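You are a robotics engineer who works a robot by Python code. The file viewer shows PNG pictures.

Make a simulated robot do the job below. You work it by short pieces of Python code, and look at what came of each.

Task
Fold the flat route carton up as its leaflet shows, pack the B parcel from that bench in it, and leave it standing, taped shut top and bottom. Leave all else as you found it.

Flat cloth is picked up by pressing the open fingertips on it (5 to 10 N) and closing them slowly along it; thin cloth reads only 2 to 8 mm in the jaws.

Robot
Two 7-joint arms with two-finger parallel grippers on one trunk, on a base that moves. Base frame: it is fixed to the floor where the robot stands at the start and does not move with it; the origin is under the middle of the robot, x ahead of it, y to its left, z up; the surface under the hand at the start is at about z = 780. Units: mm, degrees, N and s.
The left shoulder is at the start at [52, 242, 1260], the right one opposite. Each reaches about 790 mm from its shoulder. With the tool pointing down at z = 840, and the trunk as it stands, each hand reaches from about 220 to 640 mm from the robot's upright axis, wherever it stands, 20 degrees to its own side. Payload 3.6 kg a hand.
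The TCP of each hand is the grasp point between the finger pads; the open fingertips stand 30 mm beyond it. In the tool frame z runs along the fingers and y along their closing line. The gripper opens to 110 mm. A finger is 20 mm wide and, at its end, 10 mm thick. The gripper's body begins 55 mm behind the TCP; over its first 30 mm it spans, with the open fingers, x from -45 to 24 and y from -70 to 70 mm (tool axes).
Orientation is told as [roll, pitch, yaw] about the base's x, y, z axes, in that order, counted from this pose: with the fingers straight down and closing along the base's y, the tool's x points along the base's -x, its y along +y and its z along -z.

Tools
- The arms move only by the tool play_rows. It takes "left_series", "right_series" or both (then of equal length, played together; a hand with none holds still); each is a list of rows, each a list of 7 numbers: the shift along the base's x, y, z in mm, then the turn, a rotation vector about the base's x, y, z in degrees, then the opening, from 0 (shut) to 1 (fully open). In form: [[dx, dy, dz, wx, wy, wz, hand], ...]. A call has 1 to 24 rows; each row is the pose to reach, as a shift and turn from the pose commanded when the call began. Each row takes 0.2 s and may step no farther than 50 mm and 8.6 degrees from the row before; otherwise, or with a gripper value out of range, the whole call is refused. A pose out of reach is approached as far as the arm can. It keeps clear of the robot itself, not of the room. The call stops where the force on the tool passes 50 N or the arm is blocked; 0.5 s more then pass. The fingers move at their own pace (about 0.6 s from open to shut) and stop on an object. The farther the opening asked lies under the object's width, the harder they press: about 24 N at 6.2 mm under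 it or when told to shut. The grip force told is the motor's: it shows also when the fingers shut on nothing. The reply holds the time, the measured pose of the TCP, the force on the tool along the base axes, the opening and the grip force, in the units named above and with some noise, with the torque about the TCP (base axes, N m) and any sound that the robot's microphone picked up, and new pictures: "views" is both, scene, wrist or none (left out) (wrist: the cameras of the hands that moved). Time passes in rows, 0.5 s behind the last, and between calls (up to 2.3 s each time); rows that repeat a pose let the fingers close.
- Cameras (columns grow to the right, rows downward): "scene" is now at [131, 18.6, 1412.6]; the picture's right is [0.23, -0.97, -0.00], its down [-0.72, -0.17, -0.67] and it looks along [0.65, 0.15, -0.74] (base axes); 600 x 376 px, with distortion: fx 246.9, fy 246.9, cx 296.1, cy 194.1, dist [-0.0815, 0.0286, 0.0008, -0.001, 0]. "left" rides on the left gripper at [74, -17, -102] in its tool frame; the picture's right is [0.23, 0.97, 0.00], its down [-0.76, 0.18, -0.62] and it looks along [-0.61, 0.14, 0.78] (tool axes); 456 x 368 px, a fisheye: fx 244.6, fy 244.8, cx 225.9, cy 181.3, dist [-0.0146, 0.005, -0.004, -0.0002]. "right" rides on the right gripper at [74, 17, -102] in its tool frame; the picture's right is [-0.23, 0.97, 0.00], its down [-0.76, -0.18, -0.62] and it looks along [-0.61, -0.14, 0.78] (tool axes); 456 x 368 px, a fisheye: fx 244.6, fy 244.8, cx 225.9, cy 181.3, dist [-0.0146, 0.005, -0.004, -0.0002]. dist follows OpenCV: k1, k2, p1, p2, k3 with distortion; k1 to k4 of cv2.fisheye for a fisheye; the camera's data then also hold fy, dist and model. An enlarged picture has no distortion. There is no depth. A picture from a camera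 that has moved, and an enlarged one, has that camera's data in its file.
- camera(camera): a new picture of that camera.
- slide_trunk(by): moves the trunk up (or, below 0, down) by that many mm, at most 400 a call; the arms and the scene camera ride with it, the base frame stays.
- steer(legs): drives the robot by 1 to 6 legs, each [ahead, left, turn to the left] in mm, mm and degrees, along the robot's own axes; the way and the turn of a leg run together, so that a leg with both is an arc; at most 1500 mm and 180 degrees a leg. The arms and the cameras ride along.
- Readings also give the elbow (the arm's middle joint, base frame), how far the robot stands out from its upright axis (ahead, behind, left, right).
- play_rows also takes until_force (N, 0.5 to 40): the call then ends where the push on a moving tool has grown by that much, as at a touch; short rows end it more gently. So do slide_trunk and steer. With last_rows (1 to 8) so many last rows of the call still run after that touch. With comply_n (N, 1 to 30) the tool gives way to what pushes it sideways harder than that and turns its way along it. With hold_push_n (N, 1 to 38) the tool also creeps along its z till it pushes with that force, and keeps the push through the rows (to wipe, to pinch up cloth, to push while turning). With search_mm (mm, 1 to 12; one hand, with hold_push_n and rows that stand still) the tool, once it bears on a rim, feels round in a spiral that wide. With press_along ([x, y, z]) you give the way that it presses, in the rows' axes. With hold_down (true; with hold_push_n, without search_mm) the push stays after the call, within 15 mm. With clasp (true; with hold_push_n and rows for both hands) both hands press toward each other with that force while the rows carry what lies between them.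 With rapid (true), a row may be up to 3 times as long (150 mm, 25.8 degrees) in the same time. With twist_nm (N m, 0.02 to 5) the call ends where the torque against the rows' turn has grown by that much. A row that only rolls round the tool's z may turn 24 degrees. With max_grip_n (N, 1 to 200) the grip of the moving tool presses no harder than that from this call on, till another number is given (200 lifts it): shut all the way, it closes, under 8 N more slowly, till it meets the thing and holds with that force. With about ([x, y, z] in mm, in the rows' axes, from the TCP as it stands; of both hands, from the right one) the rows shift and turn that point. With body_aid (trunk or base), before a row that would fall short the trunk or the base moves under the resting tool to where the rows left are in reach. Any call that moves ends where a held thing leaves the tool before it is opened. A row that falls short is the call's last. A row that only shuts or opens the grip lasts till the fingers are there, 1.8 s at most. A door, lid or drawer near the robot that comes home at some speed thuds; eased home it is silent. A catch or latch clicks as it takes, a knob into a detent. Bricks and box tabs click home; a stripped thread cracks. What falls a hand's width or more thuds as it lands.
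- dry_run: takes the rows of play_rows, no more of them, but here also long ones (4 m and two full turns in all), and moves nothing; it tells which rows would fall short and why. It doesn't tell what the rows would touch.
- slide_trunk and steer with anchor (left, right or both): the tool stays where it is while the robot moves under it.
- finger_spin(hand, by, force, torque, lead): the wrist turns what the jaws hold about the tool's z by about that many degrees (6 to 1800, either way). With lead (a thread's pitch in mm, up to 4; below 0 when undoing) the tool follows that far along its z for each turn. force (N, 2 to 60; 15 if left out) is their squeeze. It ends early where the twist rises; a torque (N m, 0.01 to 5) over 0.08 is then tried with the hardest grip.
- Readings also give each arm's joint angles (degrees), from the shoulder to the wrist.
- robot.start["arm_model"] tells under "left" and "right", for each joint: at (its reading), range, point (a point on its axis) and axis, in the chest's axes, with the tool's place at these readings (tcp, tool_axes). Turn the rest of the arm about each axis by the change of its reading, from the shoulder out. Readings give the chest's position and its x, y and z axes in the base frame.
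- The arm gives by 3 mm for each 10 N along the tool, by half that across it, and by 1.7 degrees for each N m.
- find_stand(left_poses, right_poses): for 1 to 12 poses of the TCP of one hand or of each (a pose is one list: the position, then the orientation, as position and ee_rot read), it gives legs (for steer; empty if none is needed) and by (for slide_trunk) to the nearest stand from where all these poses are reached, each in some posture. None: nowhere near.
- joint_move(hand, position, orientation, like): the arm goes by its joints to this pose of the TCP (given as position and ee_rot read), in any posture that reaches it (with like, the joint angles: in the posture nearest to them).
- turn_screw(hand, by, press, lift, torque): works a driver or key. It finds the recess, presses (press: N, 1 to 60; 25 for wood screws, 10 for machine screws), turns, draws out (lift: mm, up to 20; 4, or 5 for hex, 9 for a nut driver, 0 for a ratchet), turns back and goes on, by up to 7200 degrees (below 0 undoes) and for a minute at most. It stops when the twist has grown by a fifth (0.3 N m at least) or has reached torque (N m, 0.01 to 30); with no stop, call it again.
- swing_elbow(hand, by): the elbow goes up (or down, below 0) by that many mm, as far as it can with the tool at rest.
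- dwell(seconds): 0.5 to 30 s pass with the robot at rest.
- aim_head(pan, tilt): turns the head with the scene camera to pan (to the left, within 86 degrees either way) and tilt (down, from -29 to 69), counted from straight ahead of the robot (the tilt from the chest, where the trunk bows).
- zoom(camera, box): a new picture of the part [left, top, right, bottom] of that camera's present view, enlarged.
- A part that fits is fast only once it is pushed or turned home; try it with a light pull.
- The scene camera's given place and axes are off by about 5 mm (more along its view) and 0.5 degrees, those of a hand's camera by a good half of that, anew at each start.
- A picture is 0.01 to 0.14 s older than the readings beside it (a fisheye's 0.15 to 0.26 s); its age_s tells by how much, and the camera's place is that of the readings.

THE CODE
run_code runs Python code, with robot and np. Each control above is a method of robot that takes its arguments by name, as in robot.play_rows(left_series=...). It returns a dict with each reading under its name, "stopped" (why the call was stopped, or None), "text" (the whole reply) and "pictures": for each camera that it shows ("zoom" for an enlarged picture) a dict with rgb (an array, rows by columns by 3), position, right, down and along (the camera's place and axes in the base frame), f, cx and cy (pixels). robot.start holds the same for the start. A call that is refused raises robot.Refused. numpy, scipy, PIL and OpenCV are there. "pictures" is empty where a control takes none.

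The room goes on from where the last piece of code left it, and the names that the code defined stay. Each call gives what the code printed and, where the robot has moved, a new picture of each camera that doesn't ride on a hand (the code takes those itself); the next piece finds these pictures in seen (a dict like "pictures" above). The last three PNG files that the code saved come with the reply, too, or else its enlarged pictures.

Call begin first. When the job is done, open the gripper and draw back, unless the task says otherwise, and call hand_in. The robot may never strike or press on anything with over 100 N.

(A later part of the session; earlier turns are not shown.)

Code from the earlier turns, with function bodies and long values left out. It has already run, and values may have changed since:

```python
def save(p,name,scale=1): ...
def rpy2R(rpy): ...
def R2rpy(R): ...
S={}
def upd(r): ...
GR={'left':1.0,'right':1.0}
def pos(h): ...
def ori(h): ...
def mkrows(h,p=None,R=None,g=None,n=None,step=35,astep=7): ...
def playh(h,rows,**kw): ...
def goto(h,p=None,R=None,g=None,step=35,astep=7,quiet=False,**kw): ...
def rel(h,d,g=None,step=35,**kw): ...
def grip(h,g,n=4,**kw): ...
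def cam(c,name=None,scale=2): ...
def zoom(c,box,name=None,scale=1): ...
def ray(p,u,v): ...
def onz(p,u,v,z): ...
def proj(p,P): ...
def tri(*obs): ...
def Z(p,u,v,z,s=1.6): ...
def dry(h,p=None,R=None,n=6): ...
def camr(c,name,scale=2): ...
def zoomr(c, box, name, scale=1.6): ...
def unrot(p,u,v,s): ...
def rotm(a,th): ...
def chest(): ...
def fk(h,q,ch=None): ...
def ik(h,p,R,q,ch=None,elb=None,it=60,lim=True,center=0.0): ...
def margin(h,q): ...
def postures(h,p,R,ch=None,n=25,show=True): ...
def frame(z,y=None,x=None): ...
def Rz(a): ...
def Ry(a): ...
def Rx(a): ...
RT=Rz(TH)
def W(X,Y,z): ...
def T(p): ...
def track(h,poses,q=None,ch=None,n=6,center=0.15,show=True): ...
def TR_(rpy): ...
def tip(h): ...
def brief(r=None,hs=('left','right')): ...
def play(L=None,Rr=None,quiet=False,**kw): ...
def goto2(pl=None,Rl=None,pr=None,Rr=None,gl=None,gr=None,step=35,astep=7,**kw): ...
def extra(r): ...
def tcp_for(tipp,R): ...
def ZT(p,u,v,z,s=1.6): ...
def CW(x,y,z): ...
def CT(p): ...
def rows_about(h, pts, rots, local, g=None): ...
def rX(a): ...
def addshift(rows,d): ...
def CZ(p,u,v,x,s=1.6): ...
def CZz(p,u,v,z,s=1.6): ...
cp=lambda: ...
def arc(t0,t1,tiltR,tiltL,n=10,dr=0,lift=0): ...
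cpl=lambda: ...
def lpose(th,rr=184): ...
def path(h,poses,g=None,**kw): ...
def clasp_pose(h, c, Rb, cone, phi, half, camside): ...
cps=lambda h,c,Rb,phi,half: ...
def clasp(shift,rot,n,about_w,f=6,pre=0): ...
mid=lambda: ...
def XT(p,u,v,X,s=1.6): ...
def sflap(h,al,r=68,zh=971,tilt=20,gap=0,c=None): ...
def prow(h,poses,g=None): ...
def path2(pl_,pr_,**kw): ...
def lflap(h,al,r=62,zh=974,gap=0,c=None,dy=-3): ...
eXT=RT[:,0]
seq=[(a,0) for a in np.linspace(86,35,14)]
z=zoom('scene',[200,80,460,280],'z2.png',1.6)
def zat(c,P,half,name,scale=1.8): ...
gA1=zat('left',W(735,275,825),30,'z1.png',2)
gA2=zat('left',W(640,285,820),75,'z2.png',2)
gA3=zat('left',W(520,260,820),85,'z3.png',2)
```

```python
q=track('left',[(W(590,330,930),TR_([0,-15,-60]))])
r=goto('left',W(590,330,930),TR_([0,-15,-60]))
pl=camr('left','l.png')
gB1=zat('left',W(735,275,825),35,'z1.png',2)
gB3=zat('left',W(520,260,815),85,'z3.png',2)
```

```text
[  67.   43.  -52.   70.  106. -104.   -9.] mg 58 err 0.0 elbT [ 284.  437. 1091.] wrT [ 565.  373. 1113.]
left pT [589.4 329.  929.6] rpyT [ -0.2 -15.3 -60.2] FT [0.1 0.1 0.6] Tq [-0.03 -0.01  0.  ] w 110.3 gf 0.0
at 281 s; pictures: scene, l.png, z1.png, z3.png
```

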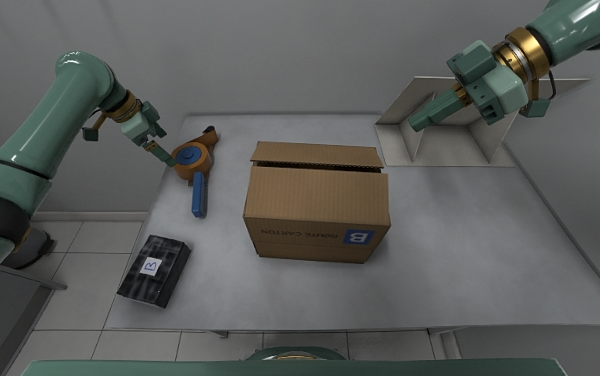

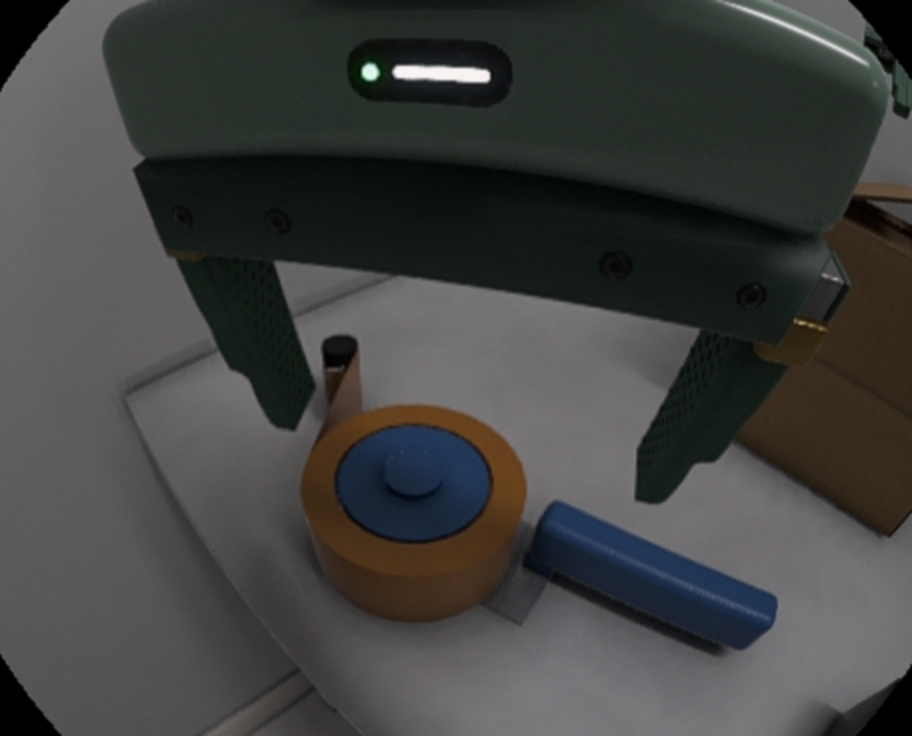

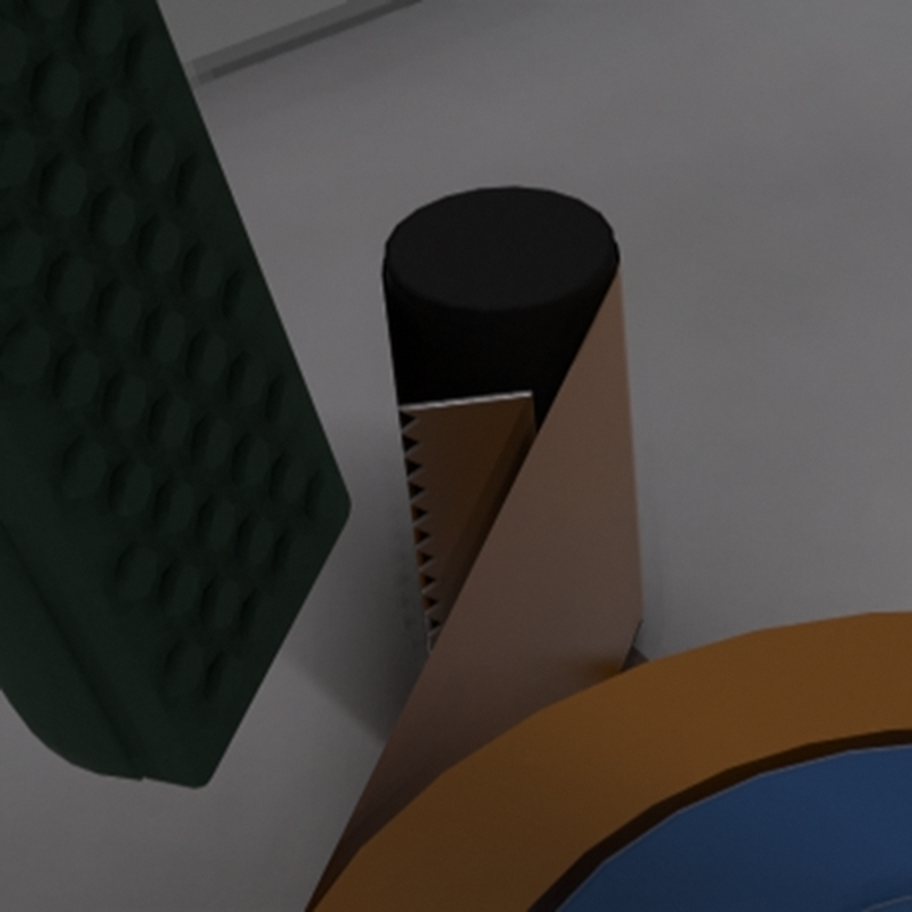

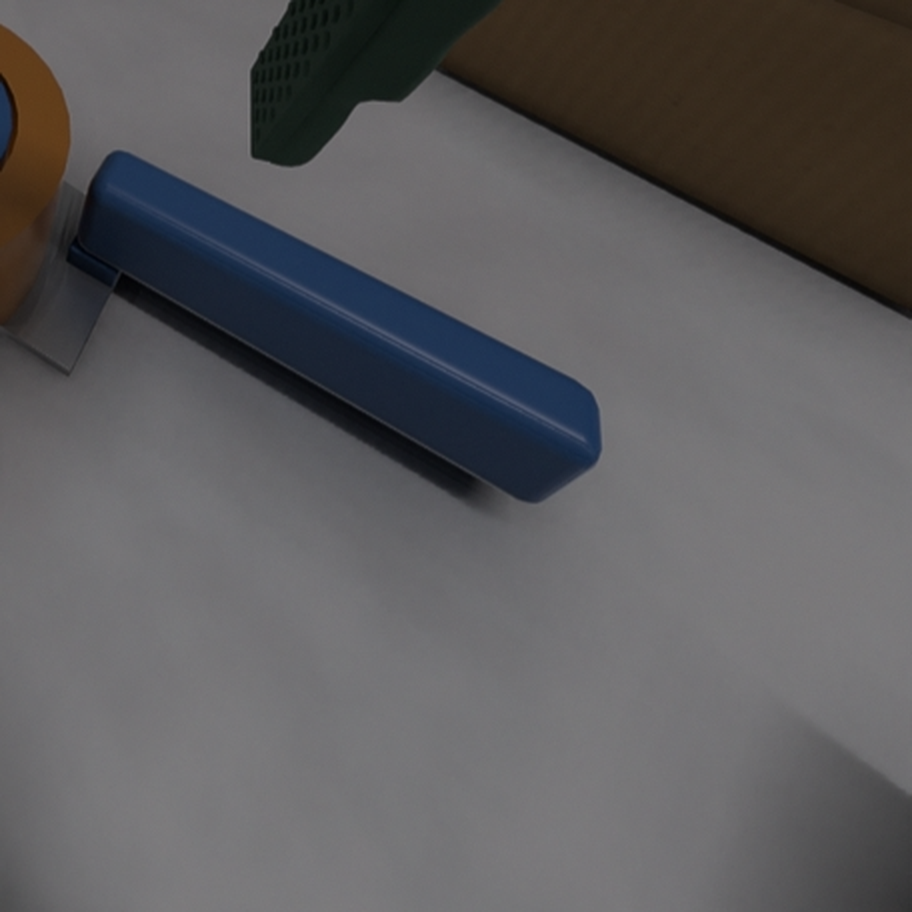

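```python
U=lambda p,u,v: unrot(p,u,v,2)
def TT(*o):
    X,e=tri(*o); return np.round(T(X),1),e
print('roller top',TT(U(gA1,610,272),U(gB1,501,248)))
print('blade tip',TT(U(gA1,334,354),U(gB1,399,407)))
print('blade root',TT(U(gA1,444,427),U(gB1,531,394)))
print('hub',TT(U(gA2,340,353),U(pl,414,470)))
print('plate corner',TT(U(gA2,249,823),U(gB3,68,375)))
zt=834
for q in [(485,272),(735,285),(595,181),(620,363)]: print('roller rim',np.round(T(onz(*U(gA1,*q),835)),1))
for q in [(71,385),(610,385),(340,147),(340,635)]: print('roll rim',np.round(T(onz(*U(gA2,*q),832)),1))
for zz in (822,826):
    print(zz,[np.round(T(onz(*U(gA3,*q),zz)),1) for q in [(390,260),(481,260),(388,900),(515,900),(433,218)]])
    print(zz,[np.round(T(onz(*U(gB3,*q),zz)),1) for q in [(130,152),(580,382),(105,193),(590,447)]])
print('handle bottom', [np.round(T(onz(*U(gB3,*q),792)),1) for q in [(125,273),(520,497)]])
```

```text
roller top (array([745.4, 262.6, 840. ]), [0.7, 0.7])
blade tip (array([730.1, 285.7, 839.5]), [0.7, 0.7])
blade root (array([723.7, 275. , 839.2]), [0.7, 0.7])
hub (array([633.6, 302.4, 843.4]), [0.8, 0.8])
plate corner (array([560.7, 303.6, 787.3]), [0.8, 0.8])
roller rim [748.8 273.6 835. ]
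roller rim [752.4 250.8 835. ]
roller rim [763.3 264.7 835. ]
roller rim [740.  260.3 835. ]
roll rim [621.5 354.2 832. ]
roll rim [645.7 249.8 832. ]
roll rim [692.  314.5 832. ]
roll rim [586.4 292.  832. ]
822 [array([573.6, 275.3, 822. ]), array([578.3, 255.1, 822. ]), array([476.9, 258.9, 822. ]), array([481.7, 238.4, 822. ]), array([584.8, 267.1, 822. ])]
822 [array([579.9, 251.6, 822. ]), array([460.9, 231.2, 822. ]), array([577., 270., 822.]), array([456.7, 246.9, 822. ])]
826 [array([572.6, 275.4, 826. ]), array([577.3, 255.6, 826. ]), array([477.6, 259.3, 826. ]), array([482.3, 239.1, 826. ]), array([583.7, 267.3, 826. ])]
826 [array([578.7, 254.9, 826. ]), array([462.3, 234.9, 826. ]), array([575.9, 272.9, 826. ]), array([458.1, 250.3, 826. ])]
handle bottom [array([564.2, 268.5, 792. ]), array([457.4, 248.5, 792. ])]
at 281 s; pictures: none, as the robot has not moved
```

```python
print(S['chest position'],S['chest axes'],S['robot x, y, heading'])
def chestpose(z,bx=0,by=0,hd=0):
    X=np.interp(z,[1000,1195,1261,1292,1363,1512],[130,48,30,22,10,0]); pt=np.interp(z,[1000,1195,1261,1292,1363,1512],[20,7.8,5.1,3.9,2.0,0.3])
    return W(bx,by,0)+RT@Rz(hd)@np.array([X,0,z]), RT@Rz(hd)@Ry(pt)
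def gunmount(gam=45,back=35):
    g=np.radians(gam); return np.array([-160.4-back,31.9,1.0]),frame([np.sin(g),0,-np.cos(g)],y=[0,1,0])
GP,GRm=gunmount()
def gunR(Rb,lam):
    # Rb: box frame, y = way of travel
    l=np.radians(lam); u=np.array([0,-np.sin(l),-np.cos(l)]); w=np.array([-1.,0,0]); v=np.cross(w,u)
    return Rb@np.stack([u,v,w],1)
def gunpose(c,Rb,y,z,lam,x=0):
    G=gunR(Rb,lam); return np.array(c)+Rb@np.array([x,y,z])+G@GP,G@GRm
def passposes(c,Rb,l0=-40,l1=-10,l2=58):
    return [gunpose(c,Rb,-160,-55,l0),gunpose(c,Rb,-139,0,l0),gunpose(c,Rb,-110,12,l1),gunpose(c,Rb,60,12,l1),gunpose(c,Rb,127,12,40),gunpose(c,Rb,139,-55,l2),gunpose(c,Rb,139,-55,25)]
for (Xc,Yc,psi,zt) in [(480,130,0,1260),(500,160,10,1260),(480,130,-10,1260)]:
    print(Xc,Yc,psi,zt); ch=chestpose(zt); c=W(Xc,Yc,974); Rb=RT@Rz(psi)
    ps=passposes(c,Rb)
    for o in postures('left',*ps[3],ch=ch,n=14,show=False)[:2]:
        print(' posture',np.round(o[0])); q=track('left',ps[2::-1],q=o[0],ch=ch,show=False); q=track('left',ps,q=q,ch=ch)
```

```text
[149.0, 7.3, 1201.4] [[0.9883, 0.0714, -0.1351], [-0.072, 0.9974, 0.0001], [0.1347, 0.0096, 0.9908]] [103.0, 5.6, 4.1]
480 130 0 1260
 posture [ 130.   28. -118.  125. -143.   91.   69.]
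[  95.  -22. -118.   48. -163.  125.   29.] mg 1 err 201.5 elbT [ 329.  101. 1243.] wrT [ 461. -140. 1151.]
[ 106.  -22. -115.   56. -156.  125.   29.] mg 1 err 192.5 elbT [ 326.  100. 1301.] wrT [ 438. -156. 1226.]
[ 128.   -3. -112.  100. -133.   93.   73.] mg 20 err 91.5 elbT [ 316.  197. 1418.] wrT [ 345.  -69. 1305.]
[ 132.   27. -120.  125. -141.   89.   71.] mg 19 err 0.0 elbT [ 290.  361. 1421.] wrT [ 345.  101. 1305.]
[ 95.  90. -89. 118. -92.  39.  31.] mg 26 err 0.0 elbT [  77.  554. 1259.] wrT [ 345.  445. 1259.]
[ 67.  89. -87.  99. -13.  31. -43.] mg 45 err 0.0 elbT [  83.  553. 1243.] wrT [ 345.  532. 1121.]
[  71.   84.  -70.  126. -129.   49.   49.] mg 18 err 0.0 elbT [ 110.  549. 1243.] wrT [ 345.  379. 1231.]
 posture [ 111.   33.  -97.  125.   94. -113.  -55.]
[  76.  -22.  -92.   45.   74. -142.  -67.] mg 1 err 183.5 elbT [ 313.   98. 1168.] wrT [ 443. -156. 1118.]
[  90.  -22.  -96.   54.   96. -146.  -59.] mg 1 err 173.4 elbT [ 327.   98. 1231.] wrT [ 423. -173. 1200.]
[ 113.    1.  -98.  100.  101. -115.  -47.] mg 24 err 62.7 elbT [ 348.  217. 1350.] wrT [ 345.  -69. 1305.]
[ 113.   33.  -99.  125.   94. -111.  -55.] mg 19 err 0.0 elbT [ 315.  387. 1339.] wrT [ 345.  101. 1305.]
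[  81.   90.  -76.  118.  107.  -38. -129.] mg 26 err 0.0 elbT [  77.  554. 1259.] wrT [ 345.  445. 1259.]
[  63.   89.  -83.  100.  163.  -27. -171.] mg 1 err 48.8 elbT [  79.  553. 1244.] wrT [ 340.  529. 1122.]
[  65.   83.  -63.  126.   77.  -49. -105.] mg 18 err 22.9 elbT [ 110.  548. 1238.] wrT [ 345.  379. 1231.]
500 160 10 1260
 posture [ 113.   34. -100.  120.   97. -116.  -50.]
[  81.  -22.  -87.   38.   69. -137.  -71.] mg 1 err 158.3 elbT [ 320.   98. 1192.] wrT [ 486. -137. 1158.]
[  85.  -22.  -83.   42.   76. -144.  -70.] mg 1 err 154.8 elbT [ 324.   98. 1213.] wrT [ 481. -146. 1206.]
[ 109.    2.  -97.   90.  101. -119.  -48.] mg 25 err 89.5 elbT [ 354.  225. 1332.] wrT [ 401.  -59. 1305.]
[ 114.   33. -102.  120.   97. -115.  -50.] mg 24 err 0.0 elbT [ 313.  390. 1341.] wrT [ 372.  108. 1305.]
[  83.   97.  -79.  124.   92.  -37. -111.] mg 20 err 0.0 elbT [  44.  555. 1266.] wrT [ 312.  446. 1259.]
[ 142.  108. -146.  107.  139.  -28. -171.] mg 1 err 43.0 elbT [  12.  544. 1183.] wrT [ 300.  539. 1146.]
[ 87.  88. -87. 130.  68. -52. -89.] mg 14 err 0.0 elbT [  90.  552. 1254.] wrT [ 323.  382. 1231.]
 posture [ 131.   28. -121.  120. -142.   94.   71.]
[  93.  -22. -122.   40. -161.  126.   26.] mg 1 err 188.5 elbT [ 329.  102. 1234.] wrT [ 496. -116. 1141.]
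[ 100.  -22. -119.   36. -157.  123.   22.] mg 1 err 176.6 elbT [ 330.  101. 1267.] wrT [ 519. -111. 1212.]
[ 125.   -2. -115.   90. -132.   96.   70.] mg 21 err 108.5 elbT [ 324.  202. 1404.] wrT [ 401.  -59. 1305.]
[ 132.   27. -122.  120. -140.   93.   72.] mg 24 err 0.0 elbT [ 290.  361. 1420.] wrT [ 372.  108. 1305.]
[  96.   96.  -91.  124. -108.   39.   49.] mg 20 err 0.0 elbT [  44.  555. 1258.] wrT [ 312.  446. 1259.]
[  91.   97. -112.  107.   -5.   20.  -44.] mg 35 err 0.0 elbT [  38.  555. 1248.] wrT [ 297.  532. 1121.]
[  36.   86.  -35.  130. -140.   55.   60.] mg 14 err 0.0 elbT [  89.  552. 1239.] wrT [ 323.  382. 1231.]
480 130 -10 1260
 posture [ 126.   35. -114.  128. -146.   87.   61.]
[ 101.  -22. -117.   70. -162.  124.   37.] mg 1 err 145.3 elbT [ 329.  101. 1276.] wrT [ 374. -162. 1163.]
[ 113.  -22. -114.   76. -152.  121.   39.] mg 1 err 137.0 elbT [ 318.  100. 1335.] wrT [ 350. -168. 1229.]
[ 130.    1. -111.  111. -134.   89.   74.] mg 24 err 49.9 elbT [ 312.  220. 1428.] wrT [ 312.  -42. 1305.]
[ 129.   34. -117.  128. -144.   84.   63.] mg 16 err 0.0 elbT [ 284.  392. 1401.] wrT [ 342.  125. 1305.]
[ 91.  82. -86. 104. -74.  45.   4.] mg 40 err 0.0 elbT [ 124.  546. 1256.] wrT [ 401.  463. 1259.]
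[ 62.  76. -73.  80. -33.  51. -40.] mg 64 err 0.0 elbT [ 141.  537. 1208.] wrT [ 417.  549. 1121.]
[  80.   78.  -78.  114. -108.   45.   26.] mg 30 err 0.0 elbT [ 138.  542. 1241.] wrT [ 390.  399. 1231.]
 posture [ 103.   38.  -88.  128.   88. -110.  -70.]
[  81.  -22.  -99.   67.   89. -148.  -55.] mg 1 err 104.8 elbT [ 318.   98. 1184.] wrT [ 344. -186. 1134.]
[  98.  -22. -103.   75.  105. -143.  -52.] mg 1 err 97.7 elbT [ 328.   98. 1268.] wrT [ 329. -185. 1209.]
[ 113.    5.  -97.  111.   97. -111.  -51.] mg 28 err 15.7 elbT [ 348.  241. 1353.] wrT [ 312.  -42. 1305.]
[ 108.   38.  -94.  128.   88. -105.  -70.] mg 16 err 0.0 elbT [ 306.  412. 1314.] wrT [ 342.  125. 1305.]
[  74.   81.  -66.  104.  126.  -48. -149.] mg 23 err 0.0 elbT [ 124.  545. 1242.] wrT [ 401.  463. 1259.]
[  24.   43.   11.   80.  124.  -91. -151.] mg 21 err 0.0 elbT [ 150.  456. 1054.] wrT [ 417.  549. 1121.]
[  28.   43.    2.  114.   93.  -97. -127.] mg 30 err 0.0 elbT [ 164.  455. 1060.] wrT [ 390.  399. 1231.]
at 281 s; pictures: none, as the robot has not moved
```

```python
cs_=[ZT(z,*q,972) for q in [(265,194),(606,211),(651,437),(222,409)]]
print(cs_)
ang=lambda a,b: np.degrees(np.arctan2(b[1]-a[1],b[0]-a[0]))
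print('long',ang(cs_[1],cs_[0]),ang(cs_[2],cs_[3]),'mid',ang((cs_[2]+cs_[3])/2,(cs_[0]+cs_[1])/2),np.mean(cs_,0))
c=W(365,20,974); Rb=RT@Rz(-90)
ps=passposes(c,Rb,l0=-35,l1=-10,l2=58)
def holdpose(c,Rb,y,x,z=0,tilt=35,yaw=0):
    # right hand from the box's +x side, fingers side by side along the seam
    R=Rb@Rz(yaw)@frame([-np.sin(np.radians(tilt)),0,-np.cos(np.radians(tilt))],x=[1,0,0])
    return np.array(c)+Rb@np.array([x,y,z+10*np.sin(np.radians(tilt))])-R[:,2]*30,R
ch=chestpose(1260,-300,0,0)
for o in postures('left',*ps[2],ch=ch,n=20,show=False)[:3]:
    print(' posture',np.round(o[0])); q=track('left',ps[1::-1],q=o[0],ch=ch,show=False); q=track('left',ps[:3]+[gunpose(c,Rb,-20,12,0),gunpose(c,Rb,60,12,0)],q=q,ch=ch)
    for ch2 in [chestpose(1260,-150,0,-12),chestpose(1260,0,0,-25)]:
        q,_,_,_=ik('left',*gunpose(c,Rb,60,12,0),q,ch2,center=0.2,it=40)
    q=track('left',ps[3:],q=q,ch=ch2)
print('holder')
o=postures('right',*holdpose(c,Rb,-30,0),ch=ch)
o=postures('right',*holdpose(c,Rb,-30,0,tilt=40,yaw=-35),ch=ch)
o=postures('right',*holdpose(c,Rb,-30,60),ch=ch2)
```

```text
[array([539.8,  79.2, 972. ]), array([ 521.6, -172.5,  972. ]), array([ 336.2, -164. ,  972. ]), array([355.3,  88.9, 972. ])]
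long 85.864237293673 85.68099720208576 mid -2.816823253159296 [438.23 -42.1  972.  ]
 posture [  83.   33.  -65.  101. -107.   77.  -52.]
[  56.   43.  -70.  138. -159.   65.  -31.] mg 5 err 0.0 elbT [ -53.  435. 1111.] wrT [ -10.  155. 1171.]
[  71.   43.  -71.  137. -148.   65.  -28.] mg 7 err 0.0 elbT [ -23.  436. 1165.] wrT [  11.  155. 1226.]
[ 91.  35. -76. 101. -97.  68. -50.] mg 43 err 0.0 elbT [  21.  398. 1245.] wrT [ 166.  155. 1305.]
[ 97.  14. -81.  47. -83.  88. -85.] mg 37 err 0.0 elbT [  59.  288. 1275.] wrT [ 313.  155. 1316.]
[ 102.   -4.  -95.    8.  -66.   98. -109.] mg 6 err 50.4 elbT [  57.  192. 1293.] wrT [ 343.  162. 1326.]
[ -65.  -22. -146.    3. -163.  163. -171.] mg 1 err 950.8 elbT [-157.  194. 1185.] wrT [-428.  209. 1082.]
[ -65.  -22. -145.    3. -162.   65. -171.] mg 1 err 1334.0 elbT [-157.  194. 1184.] wrT [-428.  209. 1081.]
[  86.   22.  -92.    3.  -79.  143. -105.] mg 1 err 1181.4 elbT [ 454.  157. 1207.] wrT [ 740.  160. 1164.]
[  27.  -22. -146.    3. -163.  162. -171.] mg 1 err 658.2 elbT [166.  44. 986.] wrT [223. -95. 739.]
 posture [ 110.   36. -101.  101.  132.  -50.  154.]
[  14.    5.  -24.  138.   72. -112.  157.] mg 6 err 0.0 elbT [-174.  258.  955.] wrT [ -10.  155. 1171.]
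[  30.   11.  -26.  137.   82. -116.  171.] mg 1 err 1.6 elbT [-95. 286. 990.] wrT [  11.  155. 1226.]
[ 91.  35. -75. 101. 120. -68. 167.] mg 5 err 9.0 elbT [  21.  398. 1244.] wrT [ 166.  155. 1305.]
[ 93.  13. -70.  47. 140. -93. 151.] mg 21 err 0.0 elbT [  60.  284. 1258.] wrT [ 313.  155. 1316.]
[  87.   -3.  -18.   29.   96. -114.  149.] mg 20 err 52.1 elbT [  61.  216. 1241.] wrT [ 338.  165. 1310.]
[ 134.   81. -115.  143.  106.  -57.  171.] mg 1 err 94.2 elbT [ 334.  447. 1295.] wrT [ 383.  162. 1320.]
[  90.   51.  -79.   64.  163. -108.  171.] mg 1 err 59.2 elbT [ 440.  309. 1243.] wrT [ 685.  156. 1262.]
[  83.   22.  -37.    3.  163. -163.  171.] mg 1 err 157.4 elbT [ 456.  166. 1217.] wrT [ 737.  163. 1148.]
[ 169.  -22.  -27.    3.  136. -130. -171.] mg 1 err 838.7 elbT [ 141.   58. 1539.] wrT [ 177.  -72. 1795.]
 posture [  53.   -8.   -9.  101.  160.  159. -116.]
[   9.  -12.  -15.  138.  162.  127. -121.] mg 2 err 0.0 elbT [-204.  172.  956.] wrT [ -10.  155. 1171.]
[  23.  -10.  -15.  137.  158.  140. -119.] mg 6 err 0.0 elbT [-132.  180.  975.] wrT [  11.  155. 1226.]
[  53.   -8.   -9.  101.  160.  159. -116.] mg 4 err 0.0 elbT [  -2.  195. 1073.] wrT [ 166.  155. 1305.]
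[  79.  -17.   19.   47.  146.  144. -128.] mg 6 err 0.0 elbT [  47.  159. 1203.] wrT [ 313.  155. 1316.]
[  98.  -20.   67.   26.  122.  120. -126.] mg 3 err 69.4 elbT [  51.  160. 1285.] wrT [ 336.  154. 1338.]
[ 169.  -22.  146.  143.   68.   82. -171.] mg 1 err 103.2 elbT [ 199.   61. 1536.] wrT [ 379.  178. 1341.]
[ 122.    3.  145.   66.   22.  134. -142.] mg 2 err 45.0 elbT [ 421.  107. 1380.] wrT [ 680.  155. 1259.]
[  94.   15.  146.   26.    9.  154. -134.] mg 1 err 111.1 elbT [ 457.  159. 1229.] wrT [ 732.  166. 1141.]
[ 126.   -6.  142.   89.   40.  114. -154.] mg 5 err 16.7 elbT [ 395.   67. 1398.] wrT [ 614.  155. 1231.]
holder
[ 82.  16. -88.  66.  96. -51.   7.] mg 39 elb [ 174. -287. 1188.]
[ 69.  12. -63.  66.  83. -67.   7.] mg 35 elb [ 157. -273. 1131.]
[  72.   14.  -69.   66. -128.   63.  153.] mg 19 elb [ 162. -279. 1145.]
[ 106.    5. -138.   66.  -36.   20.  144.] mg 9 elb [ 181. -240. 1299.]
[  84.   15.  -96.  105. -103.   62.  133.] mg 38 elb [ 327. -395. 1195.]
[ 67.  14. -78. 105. 106. -83.  -7.] mg 37 elb [ 304. -382. 1118.]
[ 117.   -0. -133.  105.  -30.   22.  106.] mg 14 elb [ 349. -321. 1358.]
[ 128.  -12. -145.  105. -139.  -24. -113.] mg 2 elb [ 342. -257. 1400.]
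at 281 s; pictures: none, as the robot has not moved
```

```python
def holdpose(c,Rb,y,x,z=0,tilt=35,yaw=0):
    R=Rb@Rz(yaw)@frame([-np.sin(np.radians(tilt)),0,-np.cos(np.radians(tilt))],x=[1,0,0])
    return np.array(c)+Rb@np.array([x,y,z+10*np.sin(np.radians(tilt))])-R[:,2]*30,R
for (cx,cy,psi,hd,b2) in [(370,-80,90,20,(-330,0,0)),(380,-60,70,10,(-280,50,-5)),(390,-60,55,0,(-220,130,-10))]:
    c=W(cx,cy,974); Rb=RT@Rz(psi); print('=====',cx,cy,psi,hd)
    ps=passposes(c,Rb,l0=-22,l1=-10,l2=60); ch=chestpose(1260,0,0,hd)
    for o in postures('right',*ps[2],ch=ch,n=20,show=False)[:2]:
        print(' posture',np.round(o[0])); q=track('right',ps[1::-1],q=o[0],ch=ch,show=False); q=track('right',ps[:3]+[gunpose(c,Rb,-20,12,0)],q=q,ch=ch)
        for s_ in (.25,.5,.75,1):
            ch2=chestpose(1260,b2[0]*s_,b2[1]*s_,hd+(b2[2]-hd)*s_); q,_,_,_=ik('right',*gunpose(c,Rb,-20,12,0),q,ch2,center=0.2,it=30)
        q=track('right',[gunpose(c,Rb,-20,12,0)]+ps[3:],q=q,ch=ch2)
    print(' holder'); o=postures('left',*holdpose(c,Rb,-20,0),ch=ch,n=8); print(); o=postures('left',*holdpose(c,Rb,40,60),ch=ch2,n=8)
```

```text
===== 370 -80 90 20
 posture [ 79.  64. -60.  97. -87.  90. -62.]
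[ 85.  47. -79.  57. -79. 100. -86.] mg 55 err 0.0 elbT [ 417. -329. 1222.] wrT [ 683. -215. 1213.]
[ 90.  52. -79.  67. -79. 100. -78.] mg 64 err 0.0 elbT [ 408. -352. 1244.] wrT [ 662. -215. 1268.]
[ 89.  66. -73.  97. -81.  84. -62.] mg 47 err 0.0 elbT [ 366. -415. 1250.] wrT [ 569. -215. 1305.]
[ 85.  82. -67. 132. -85.  69. -41.] mg 12 err 0.0 elbT [ 301. -472. 1258.] wrT [ 422. -215. 1316.]
[ 105.   10.  -96.   26.  -57.   88. -105.] mg 24 err 116.0 elbT [  28. -268. 1306.] wrT [ 311. -218. 1342.]
[ 105.    9. -101.   26.  -54.   96. -102.] mg 24 err 113.2 elbT [  28. -265. 1307.] wrT [ 311. -213. 1338.]
[ 101.   53.  -97.  123. -118.   37.  -35.] mg 21 err 29.0 elbT [ -72. -475. 1276.] wrT [  56. -215. 1259.]
[  24.   47.  -44.  135. -163.   46.  -59.] mg 1 err 1.8 elbT [-187. -456. 1049.] wrT [ -39. -215. 1112.]
[  67.   42.  -58.  107. -116.   68.  -64.] mg 37 err 0.0 elbT [ -55. -433. 1155.] wrT [ 121. -215. 1231.]
 posture [  52.   40.  -10.   97.  142. -133. -158.]
[  61.   26.   -6.   57.  135. -149. -168.] mg 4 err 0.0 elbT [ 410. -251. 1124.] wrT [ 683. -215. 1213.]
[  63.   33.  -15.   67.  146. -143. -161.] mg 11 err 0.0 elbT [ 411. -284. 1142.] wrT [ 662. -215. 1268.]
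[  52.   40.  -10.   97.  142. -133. -158.] mg 14 err 0.0 elbT [ 382. -327. 1114.] wrT [ 569. -215. 1305.]
[  37.   48.    0.  132.  137. -120. -151.] mg 12 err 0.0 elbT [ 335. -381. 1094.] wrT [ 422. -215. 1316.]
[  96.    2.   10.    3.   66. -101. -171.] mg 1 err 158.2 elbT [  30. -260. 1294.] wrT [ 320. -270. 1288.]
[  93.   -0.   15.   10.   71. -115. -171.] mg 1 err 153.5 elbT [  32. -248. 1275.] wrT [ 322. -253. 1286.]
[  39.  -21.    8.  123.  110. -163. -171.] mg 1 err 66.6 elbT [ -94. -134. 1030.] wrT [  58. -217. 1262.]
[  84.   55. -113.  135.   -6.  -40. -147.] mg 9 err 44.3 elbT [ -87. -484. 1209.] wrT [ -39. -215. 1111.]
[ 129.   32. -142.  107.   -3.   12. -112.] mg 5 err 0.0 elbT [ -41. -393. 1393.] wrT [ 121. -215. 1231.]
 holder
[  76.   -3.  -87.   86. -115.   71.  134.] mg 20 elb [ 335.  326. 1158.]
[ 67.  -4. -77.  86. 100. -83.  -4.] mg 19 elb [ 322.  313. 1119.]
[  97.   -6. -110.   86.  -80.   44.  138.] mg 17 elb [ 354.  318. 1257.]

===== 380 -60 70 10
 posture [ 80.  58. -61.  99. -95.  80. -41.]
[ 82.  46. -75.  63. -80.  86. -68.] mg 61 err 0.0 elbT [ 355. -391. 1213.] wrT [ 628. -294. 1213.]
[ 87.  50. -75.  72. -80.  87. -59.] mg 70 err 0.0 elbT [ 347. -408. 1235.] wrT [ 608. -287. 1268.]
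[ 89.  60. -73.  99. -87.  74. -41.] mg 45 err 0.0 elbT [ 314. -449. 1247.] wrT [ 520. -255. 1305.]
[  92.   66.  -74.  132. -105.   66.  -10.] mg 12 err 0.0 elbT [ 289. -473. 1258.] wrT [ 383. -205. 1316.]
[101.  -0. -96.   8. -65.  90. -97.] mg 6 err 35.1 elbT [  60. -191. 1289.] wrT [ 348. -204. 1319.]
[100.  -2. -99.   7. -64.  99. -94.] mg 5 err 31.8 elbT [  61. -185. 1283.] wrT [ 349. -197. 1308.]
[  86.  -22. -111.    3. -134.  163. -171.] mg 1 err 1333.2 elbT [  33.  -78. 1202.] wrT [ 311.   -5. 1162.]
[ 138.  -22. -146.  141. -163.  101.   95.] mg 1 err 972.9 elbT [ -18.  -83. 1435.] wrT [ -69.  -49. 1152.]
[ 104.   34. -105.  117. -138.   44.    7.] mg 26 err 150.8 elbT [   7. -369. 1293.] wrT [  99. -102. 1231.]
 posture [  54.   33.  -13.   99.  125. -124. -152.]
[  59.   19.    1.   63.  117. -138. -167.] mg 5 err 0.0 elbT [ 359. -286. 1106.] wrT [ 628. -294. 1213.]
[  61.   26.   -8.   72.  128. -136. -157.] mg 15 err 0.0 elbT [ 360. -315. 1122.] wrT [ 608. -287. 1268.]
[  54.   32.  -12.   99.  125. -126. -151.] mg 21 err 0.0 elbT [ 335. -351. 1104.] wrT [ 520. -255. 1305.]
[  50.   42.  -21.  132.  116. -111. -139.] mg 12 err 0.0 elbT [ 311. -397. 1111.] wrT [ 382. -205. 1316.]
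[  93.   -3.   -6.   15.   79.  -99. -171.] mg 1 err 82.8 elbT [  61. -205. 1277.] wrT [ 348. -212. 1315.]
[  92.   -4.   -3.   16.   83. -110. -171.] mg 1 err 63.1 elbT [  62. -199. 1268.] wrT [ 349. -201. 1303.]
[  69.   28.  -63.  129.   64.  -90. -157.] mg 15 err 15.5 elbT [  -0. -342. 1142.] wrT [  38.  -80. 1259.]
[  77.   25. -109.  134.   18.  -93. -128.] mg 10 err 0.0 elbT [  15. -325. 1159.] wrT [ -50.  -48. 1111.]
[ 109.   32. -112.  117.   62.  -39. -146.] mg 26 err 0.0 elbT [   7. -363. 1316.] wrT [  99. -102. 1231.]
 holder
[ 83.   7. -92.  83. -95.  71. 110.] mg 30 elb [ 387.  334. 1191.]
[ 67.   4. -72.  83. 114. -92. -21.] mg 27 elb [ 365.  318. 1120.]
[ 38. -22. -26.  83. 152. 153.  47.] mg 1 elb [ 293.  171. 1032.]
[ 121.  -16. -146.   83. -150.  -42.  -96.] mg 1 elb [ 385.  224. 1364.]

===== 390 -60 55 0
 posture [102.  53. -91. 100. -84.  59. -25.]
[ 83.  43. -76.  67. -79.  75. -54.] mg 65 err 0.0 elbT [ 292. -435. 1212.] wrT [ 569. -351. 1213.]
[ 87.  46. -75.  75. -81.  77. -46.] mg 69 err 0.0 elbT [ 285. -447. 1234.] wrT [ 552. -339. 1268.]
[ 92.  53. -77. 100. -94.  67. -25.] mg 44 err 0.0 elbT [ 261. -473. 1252.] wrT [ 475. -285. 1305.]
[  99.   53.  -82.  129. -118.   65.    9.] mg 15 err 0.0 elbT [ 262. -472. 1276.] wrT [ 355. -201. 1316.]
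[ 98.  20. -81.  45. -86.  76. -66.] mg 43 err 0.0 elbT [  72. -246. 1276.] wrT [ 355. -201. 1316.]
[ 96.  24. -80.  57. -84.  77. -55.] mg 47 err 0.0 elbT [  61. -269. 1265.] wrT [ 336. -187. 1305.]
[ 115.   24. -109.  132. -163.   76.   27.] mg 1 err 12.7 elbT [  47. -264. 1353.] wrT [  55.   10. 1259.]
[ 136.  -22. -143.  135. -163.  101.   82.] mg 1 err 151.7 elbT [  37.  -25. 1424.] wrT [  -6.   40. 1145.]
[ 111.   29. -112.  124. -154.   54.   31.] mg 10 err 125.7 elbT [  38. -292. 1325.] wrT [ 108.  -28. 1231.]
 posture [  60.   34.  -27.  100.  114. -107. -151.]
[  57.   16.   -3.   67.  108. -127. -166.] mg 6 err 0.0 elbT [ 305. -325. 1097.] wrT [ 569. -350. 1213.]
[  60.   20.   -9.   75.  117. -128. -155.] mg 17 err 0.0 elbT [ 307. -345. 1113.] wrT [ 552. -338. 1268.]
[  57.   27.  -19.  100.  113. -118. -147.] mg 25 err 0.0 elbT [ 287. -377. 1105.] wrT [ 475. -285. 1305.]
[  62.   36.  -37.  129.  103. -106. -129.] mg 15 err 0.0 elbT [ 280. -413. 1134.] wrT [ 355. -201. 1316.]
[  80.    5.  -19.   45.   91. -107. -171.] mg 1 err 21.6 elbT [  87. -190. 1206.] wrT [ 355. -201. 1316.]
[  73.    4.  -13.   57.   98. -120. -171.] mg 1 err 18.4 elbT [  80. -182. 1170.] wrT [ 336. -187. 1305.]
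[  74.   23.  -70.  132.   63. -105. -134.] mg 12 err 0.0 elbT [  46. -263. 1161.] wrT [  55.    9. 1259.]
[  71.   15. -106.  131.   29. -118. -116.] mg 13 err 0.0 elbT [  53. -216. 1126.] wrT [ -22.   63. 1111.]
[  93.   33.  -94.  124.   61.  -68. -131.] mg 20 err 0.0 elbT [  35. -308. 1248.] wrT [ 108.  -28. 1231.]
 holder
[ 87.  14. -97.  83. -85.  73.  94.] mg 37 elb [ 437.  320. 1213.]
[  66.   11.  -67.   83.  121. -102.  -29.] mg 34 elb [ 409.  304. 1117.]
at 281 s; pictures: none, as the robot has not moved
```

```python
def side_pose(h,cxy,nang,half,z,tilt=25):
    # nang: direction (table frame, deg) of the wall normal on the LEFT hand's side
    a=np.radians(nang+(0 if h=='left' else 180)); n=RT@np.array([np.cos(a),np.sin(a),0]); t=np.radians(tilt)
    R=frame(-n*np.sin(t)+np.array([0,0,-np.cos(t)]),x=n)
    tp=W(cxy[0],cxy[1],z)+n*(half+10*np.cos(t))
    return tp-R[:,2]*30,R
c0=(438,-42); n0=87.2
for h in('left','right'):
    q=track(h,[side_pose(h,c0,n0,160,1050),side_pose(h,c0,n0,127,935),side_pose(h,(420,-50),42,127,935),side_pose(h,(420,-50),132,120,1050),side_pose(h,(420,-50),132,93,935),side_pose(h,(370,-80),90,93,935)])
r=goto('left',W(480,260,1080),TR_([0,-20,-80]),g=0.9,quiet=True)
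r=goto2(*side_pose('left',c0,n0,160,1050),*side_pose('right',c0,n0,160,1050),gl=0.9,gr=0.9,quiet=True)
r=goto2(*side_pose('left',c0,n0,145,935),*side_pose('right',c0,n0,145,935),until_force=5)
```

```text
[  83.   46.  -62.  111.  133. -107.    5.] mg 31 err 0.0 elbT [ 297.  445. 1152.] wrT [ 451.  220. 1249.]
[ 73.  42. -70. 110. 113. -91.  -3.] mg 34 err 0.0 elbT [ 295.  430. 1103.] wrT [ 449.  187. 1134.]
[  81.   13.  -71.   61.  134. -118.  -51.] mg 30 err 0.0 elbT [ 365.  285. 1120.] wrT [ 590.  103. 1134.]
[107.  36. -85. 143. 108. -93.  90.] mg 1 err 1.3 elbT [ 332.  398. 1243.] wrT [ 272.  115. 1250.]
[ 85.  32. -93. 137.  82. -93.  87.] mg 7 err 0.0 elbT [ 338.  380. 1136.] wrT [ 289.   95. 1134.]
[ 79.  36. -83. 124. 101. -83.  20.] mg 20 err 0.0 elbT [ 322.  400. 1117.] wrT [ 370.  115. 1134.]
[105.  64. -89. 116. -96.  89. 117.] mg 28 err 0.0 elbT [ 226. -512. 1219.] wrT [ 425. -304. 1249.]
[  84.   59.  -86.  116. -107.   77.  125.] mg 28 err 0.0 elbT [ 246. -496. 1158.] wrT [ 427. -271. 1134.]
[  37.   49.  -46.  143. -163.  118.  171.] mg 1 err 48.7 elbT [ 191. -466. 1018.] wrT [ 294. -212. 1112.]
[ 101.   33.  -87.   77. -102.  116.   55.] mg 48 err 7.7 elbT [ 341. -391. 1218.] wrT [ 569. -215. 1249.]
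[ 93.  33. -94.  82. -97.  97.  64.] mg 53 err 0.0 elbT [ 341. -391. 1173.] wrT [ 551. -195. 1134.]
[  80.   66.  -84.  129. -111.   77.  128.] mg 15 err 0.0 elbT [ 213. -517. 1156.] wrT [ 370. -275. 1134.]
left pT [445.8 124.  960.8] rpyT [  0.3 -25.  -92.8] FT [-0.3 -0.9  0. ] Tq [ 0.01 -0.01  0.02] w 99.0 gf 0.0
right pT [ 429.3 -208.   962.4] rpyT [ -0.1 -25.2  87.2] FT [ 0.3  0.6 -0.3] Tq [-0.   -0.01  0.  ] w 99.4 gf 0.1
at 289 s; pictures: scene
```

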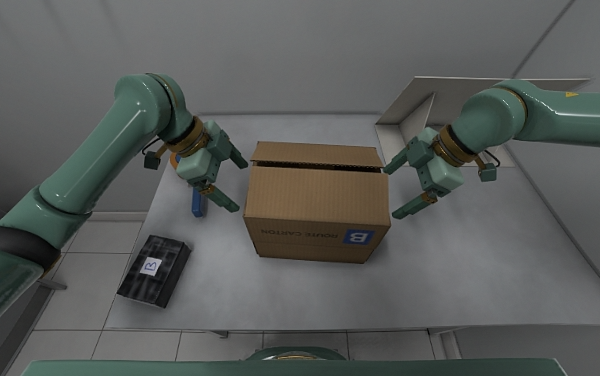

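```python
c1=(450,-45)
for h in('left','right'):
    q=track(h,[side_pose(h,c0,n0,127,935),side_pose(h,c1,54,127,935),side_pose(h,c1,54,150,1050),side_pose(h,c1,100,150,1080),side_pose(h,c1,144,120,1050),side_pose(h,c1,144,93,935),side_pose(h,(370,-80),90,93,935)])
print(S['left_joint angles'],S['right_joint angles'])
```

```text
[ 65.  40. -61. 110. 112. -99.  -0.] mg 34 err 0.0 elbT [ 289.  421. 1074.] wrT [ 449.  187. 1134.]
[  79.   19.  -68.   67.  130. -114.  -43.] mg 34 err 0.0 elbT [ 357.  317. 1110.] wrT [ 585.  140. 1134.]
[  94.   21.  -72.   64.  148. -124.  -36.] mg 16 err 0.0 elbT [ 368.  323. 1187.] wrT [ 598.  159. 1249.]
[ 98.  50. -75. 120. 130. -94.  20.] mg 24 err 0.0 elbT [ 290.  459. 1208.] wrT [ 406.  203. 1279.]
[113.  29. -91. 140. 106. -93. 106.] mg 4 err 0.0 elbT [ 343.  365. 1275.] wrT [ 270.   86. 1249.]
[ 90.  26. -97. 134.  82. -96. 104.] mg 10 err 0.0 elbT [ 356.  351. 1155.] wrT [ 292.   70. 1134.]
[ 80.  36. -84. 124. 101. -82.  20.] mg 20 err 0.0 elbT [ 324.  401. 1121.] wrT [ 370.  115. 1134.]
[  88.   59.  -90.  116. -106.   74.  125.] mg 28 err 0.0 elbT [ 248. -496. 1167.] wrT [ 427. -271. 1134.]
[  53.   58.  -56.  141. -146.   95.  171.] mg 1 err 0.0 elbT [ 210. -494. 1078.] wrT [ 315. -230. 1134.]
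[  61.   55.  -35.  143. -135.  120.  163.] mg 1 err 7.3 elbT [ 235. -490. 1103.] wrT [ 307. -251. 1250.]
[  95.   52.  -72.   98. -105.  111.   93.] mg 46 err 0.0 elbT [ 280. -472. 1199.] wrT [ 494. -293. 1279.]
[ 108.   16. -103.   49.  -95.  122.   27.] mg 39 err 0.0 elbT [ 370. -303. 1247.] wrT [ 630. -176. 1249.]
[ 95.  19. -99.  58. -96. 106.  39.] mg 42 err 0.0 elbT [ 370. -317. 1182.] wrT [ 608. -160. 1134.]
[  81.   66.  -85.  129. -110.   76.  128.] mg 15 err 0.0 elbT [ 213. -517. 1158.] wrT [ 370. -275. 1134.]
[51.3, 33.9, -40.9, 110.2, 114.2, -119.3, 4.5] [108.6, 59.3, -115.9, 115.9, -92.3, 61.0, 124.3]
at 289 s; pictures: none, as the robot has not moved
```

```python
r=goto2(*side_pose('left',c0,n0,128,935),*side_pose('right',c0,n0,128,935),step=3,until_force=3)
r=clasp([0,0,2.5],[0,0,0],3,mid(),f=5,pre=8)
m_=mid(); r=clasp(W(440,-45,m_[2])-m_,[0,0,46],14,m_,f=5)
print(T(mid()),S['left_joint angles'],S['right_joint angles'])
def unclasp(dz=-2.5,out=30,up=0):
    r=play([[0,0,dz,0,0,0,GR['left']]]*3,[[0,0,dz,0,0,0,GR['right']]]*3)
    n=tip('left')-tip('right'); n[2]=0; n/=np.linalg.norm(n); ks=[1,2,3,5,9,16,out]
    r=play([[*(n*k),0,0,0,GR['left']] for k in ks],[[*(-n*k),0,0,0,GR['right']] for k in ks],quiet=True)
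    if up: r=goto2(pos('left')+[0,0,up],None,pos('right')+[0,0,up],None,quiet=True)
unclasp(out=20,up=115)
z=zoom('scene',[200,80,460,290],'z2.png',1.6)
```

```text
STOPPED: stopped in row 6 (right hand): the force on the tool changed by as much as was asked; the commanded pose now l
left pT [447.  108.9 962.8] rpyT [ -0.2 -25.  -92.5] FT [ 0.6  0.8 -1. ] Tq [ 0.03  0.04 -0.02] w 99.0 gf 0.0
right pT [ 430.9 -191.3  962.2] rpyT [  0.4 -24.8  87.1] FT [ 0.4 -0.   0.3] Tq [0. 0. 0.] w 99.4 gf 0.1
left pT [447.5 107.8 965.6] rpyT [ -0.2 -24.7 -92.6] FT [-0.1  4.3 -0.5] Tq [ 0.14 -0.   -0.08] w 99.0 gf 0.1
right pT [ 431.  -189.8  963.4] rpyT [  0.4 -24.7  87.1] FT [-1.3 -3.4 -0.3] Tq [-0.09 -0.    0.1 ] w 99.4 gf 0.1
left pT [337.7  62.9 965.8] rpyT [ -0.3 -24.7 -46.7] FT [-4.6  5.7 -0.7] Tq [ 0.07  0.08 -0.01] w 99.0 gf 0.0
right pT [ 543.7 -155.8  963. ] rpyT [  0.5 -24.5 132.9] FT [ 3.9 -3.4  0. ] Tq [-0.1  -0.07  0.01] w 99.4 gf 0.0
[440.64 -46.6  937.12] [53.9, 32.2, -62.3, 141.1, 91.1, -123.5, 84.2] [102.9, 25.5, -113.3, 64.9, -79.2, 93.0, 49.3]
left pT [338.7  63.  963.3] rpyT [ -0.4 -24.8 -46.9] FT [-3.5  2.8 -0.1] Tq [0.03 0.06 0.01] w 99.0 gf 0.0
right pT [ 544.  -156.4  962.5] rpyT [  0.4 -24.5 132.9] FT [ 3.1 -2.7  0.6] Tq [-0.1  -0.08  0.04] w 99.4 gf 0.0
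  > left hand out of reach, approached as far as the arm can: row 7 (row 7: joint 4 at its end (1 is at the shoulder); short by 5.0 mm and 0.0 degrees)
  > left hand out of reach, approached as far as the arm can: row 1 (row 1: joint 4 at its end (1 is at the shoulder); short by 20.0 mm and 0.0 degrees)
at 300 s; pictures: scene, z2.png
```

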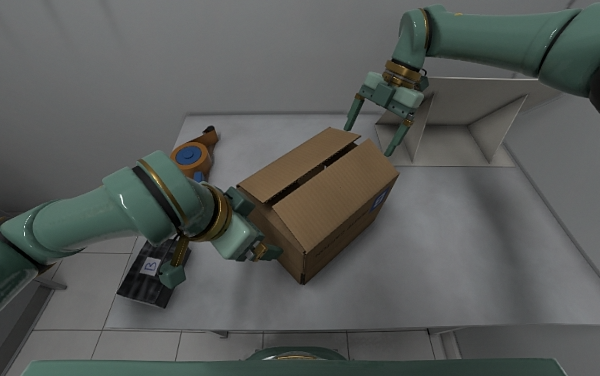

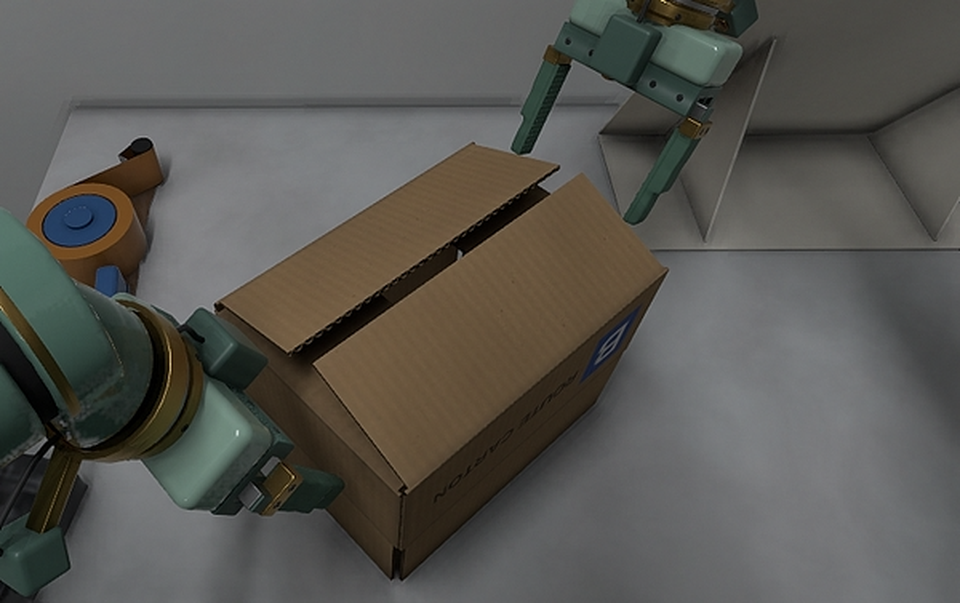

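```python
r=goto('left',pos('left')+RT@[15,50,35],TR_([0,-18,-55]))
r=goto('left',W(420,170,1090),TR_([0,-20,-90]))
cs_=[ZT(z,*q,972) for q in [(474,143),(668,268),(402,492),(216,304)]]
print(cs_); print('long',ang(cs_[0],cs_[3]),ang(cs_[1],cs_[2]),'mid',ang((cs_[2]+cs_[1])/2,(cs_[0]+cs_[3])/2),np.mean(cs_,0))
def side_pose(h,cxy,nang,half,z,tilt=25,cam_=1):
    a=np.radians(nang+(0 if h=='left' else 180)); n=RT@np.array([np.cos(a),np.sin(a),0]); t=np.radians(tilt)
    R=frame(-n*np.sin(t)+np.array([0,0,-np.cos(t)]),x=n*cam_)
    tp=W(cxy[0],cxy[1],z)+n*(half+10*np.cos(t))
    return tp-R[:,2]*30,R
c1=np.mean(cs_,0)[:2]; n1=(ang(cs_[0],cs_[3])+ang(cs_[1],cs_[2]))/2-90
q=track('left',[side_pose('left',c1,n1,115,1050),side_pose('left',c1,n1,93,935),side_pose('left',(370,-80),90,93,935)])
q=track('right',[(W(480,-230,1100),TR_([0,0,20])),(W(430,-200,1100),TR_([0,0,-90])),side_pose('right',c1,n1,115,1050,cam_=-1),side_pose('right',c1,n1,93,935,cam_=-1),side_pose('right',(370,-80),90,93,935,cam_=-1)])
```

```text
left pT [ 344.4  122.6 1008.4] rpyT [  0.2 -18.  -55.1] FT [0.1 0.3 0.4] Tq [-0.02  0.02  0.02] w 99.0 gf 0.0
left pT [ 423.7  169.  1089.9] rpyT [ -0.3 -19.9 -90. ] FT [ 0.2 -0.2  0.3] Tq [ 0.02 -0.    0.  ] w 99.0 gf 0.1
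[array([587.5, -80.3, 972. ]), array([ 453.8, -207.1,  972. ]), array([288.2, -15.2, 972. ]), array([422.2, 109. , 972. ])]
long 131.1280181651433 130.7925332177322 mid 43.15594927399194 [437.93 -48.4  972.  ]
[  95.   10.  -73.   56.  151. -130.  -43.] mg 13 err 0.0 elbT [ 378.  269. 1194.] wrT [ 602.   94. 1249.]
[  81.   10.  -71.   61.  133. -118.  -50.] mg 31 err 0.0 elbT [ 368.  270. 1119.] wrT [ 585.   79. 1134.]
[ 76.  35. -79. 124. 101. -87.  21.] mg 20 err 0.0 elbT [ 319.  398. 1102.] wrT [ 370.  115. 1134.]
[ 109.   47.  -88.  102. -122.  121.  171.] mg 1 err 3.2 elbT [ 297. -449. 1245.] wrT [ 480. -230. 1290.]
[  74.   37.  -41.  121. -163.  163.  171.] mg 1 err 139.6 elbT [ 312. -416. 1114.] wrT [ 400. -205. 1291.]
[   7.  -22.   39.  143. -163.  157.  171.] mg 1 err 198.3 elbT [  83. -143.  903.] wrT [ 238. -337. 1051.]
[ -23.  -22.   14.  143. -163.  120.  171.] mg 1 err 190.7 elbT [ -58. -132.  933.] wrT [ 198. -256.  991.]
[  15.   16.    9.  140. -163.  163.  171.] mg 1 err 200.3 elbT [ 130. -335.  907.] wrT [ 310. -311. 1132.]
at 303 s; pictures: scene
```

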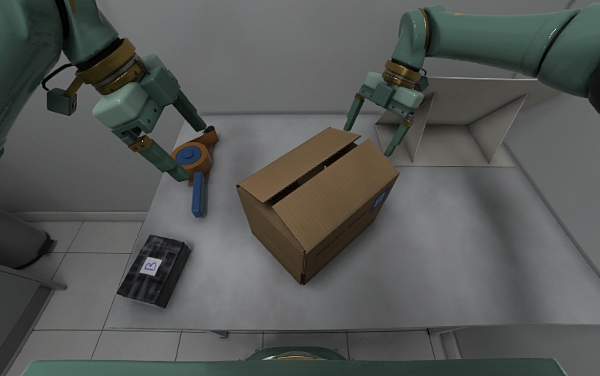

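```python
q=track('right',[(W(480,-230,1100),TR_([0,0,170])),side_pose('right',c1,n1,115,1060,cam_=-1),side_pose('right',c1,n1,93,935,cam_=-1),side_pose('right',(370,-80),90,93,935,cam_=-1)])
r=goto('right',W(480,-230,1100),TR_([0,0,170]),quiet=True)
r=goto2(*side_pose('left',c1,n1,115,1060),*side_pose('right',c1,n1,115,1060,cam_=-1),gl=1.0,gr=1.0)
print(S['left_joint angles'],S['right_joint angles'])
```

```text
[ 121.   46. -104.  102. -109.  108.   29.] mg 42 err 0.0 elbT [ 287. -446. 1286.] wrT [ 480. -230. 1290.]
[ 115.   55.  -91.  143. -120.   88.   29.] mg 1 err 35.1 elbT [ 260. -481. 1258.] wrT [ 298. -194. 1266.]
[  96.   49. -105.  143. -149.   80.   37.] mg 1 err 38.0 elbT [ 289. -462. 1184.] wrT [ 294. -176. 1134.]
[  90.   66.  -94.  129. -107.   72.  -51.] mg 15 err 0.0 elbT [ 216. -517. 1175.] wrT [ 370. -275. 1134.]
left pT [ 539.6   43.1 1085.3] rpyT [   0.1  -25.1 -139.1] FT [0.2 0.3 0. ] Tq [0.03 0.02 0.01] w 110.0 gf 0.1
right pT [ 349.4 -147.4 1088.7] rpyT [  -1.3   22.4 -144.6] FT [ 0.9 -0.4  1. ] Tq [ 0.02 -0.01 -0.01] w 109.8 gf 0.0
  > right hand out of reach, approached as far as the arm can: row 9 (row 9: joint 4 at its end (1 is at the shoulder); short by 18.0 mm and 6.0 degrees)
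[89.5, 7.9, -57.7, 56.5, 149.6, -145.4, -29.6] [133.4, 52.3, -110.9, 143.7, -109.5, 74.8, 34.7]
at 307 s; pictures: scene
```

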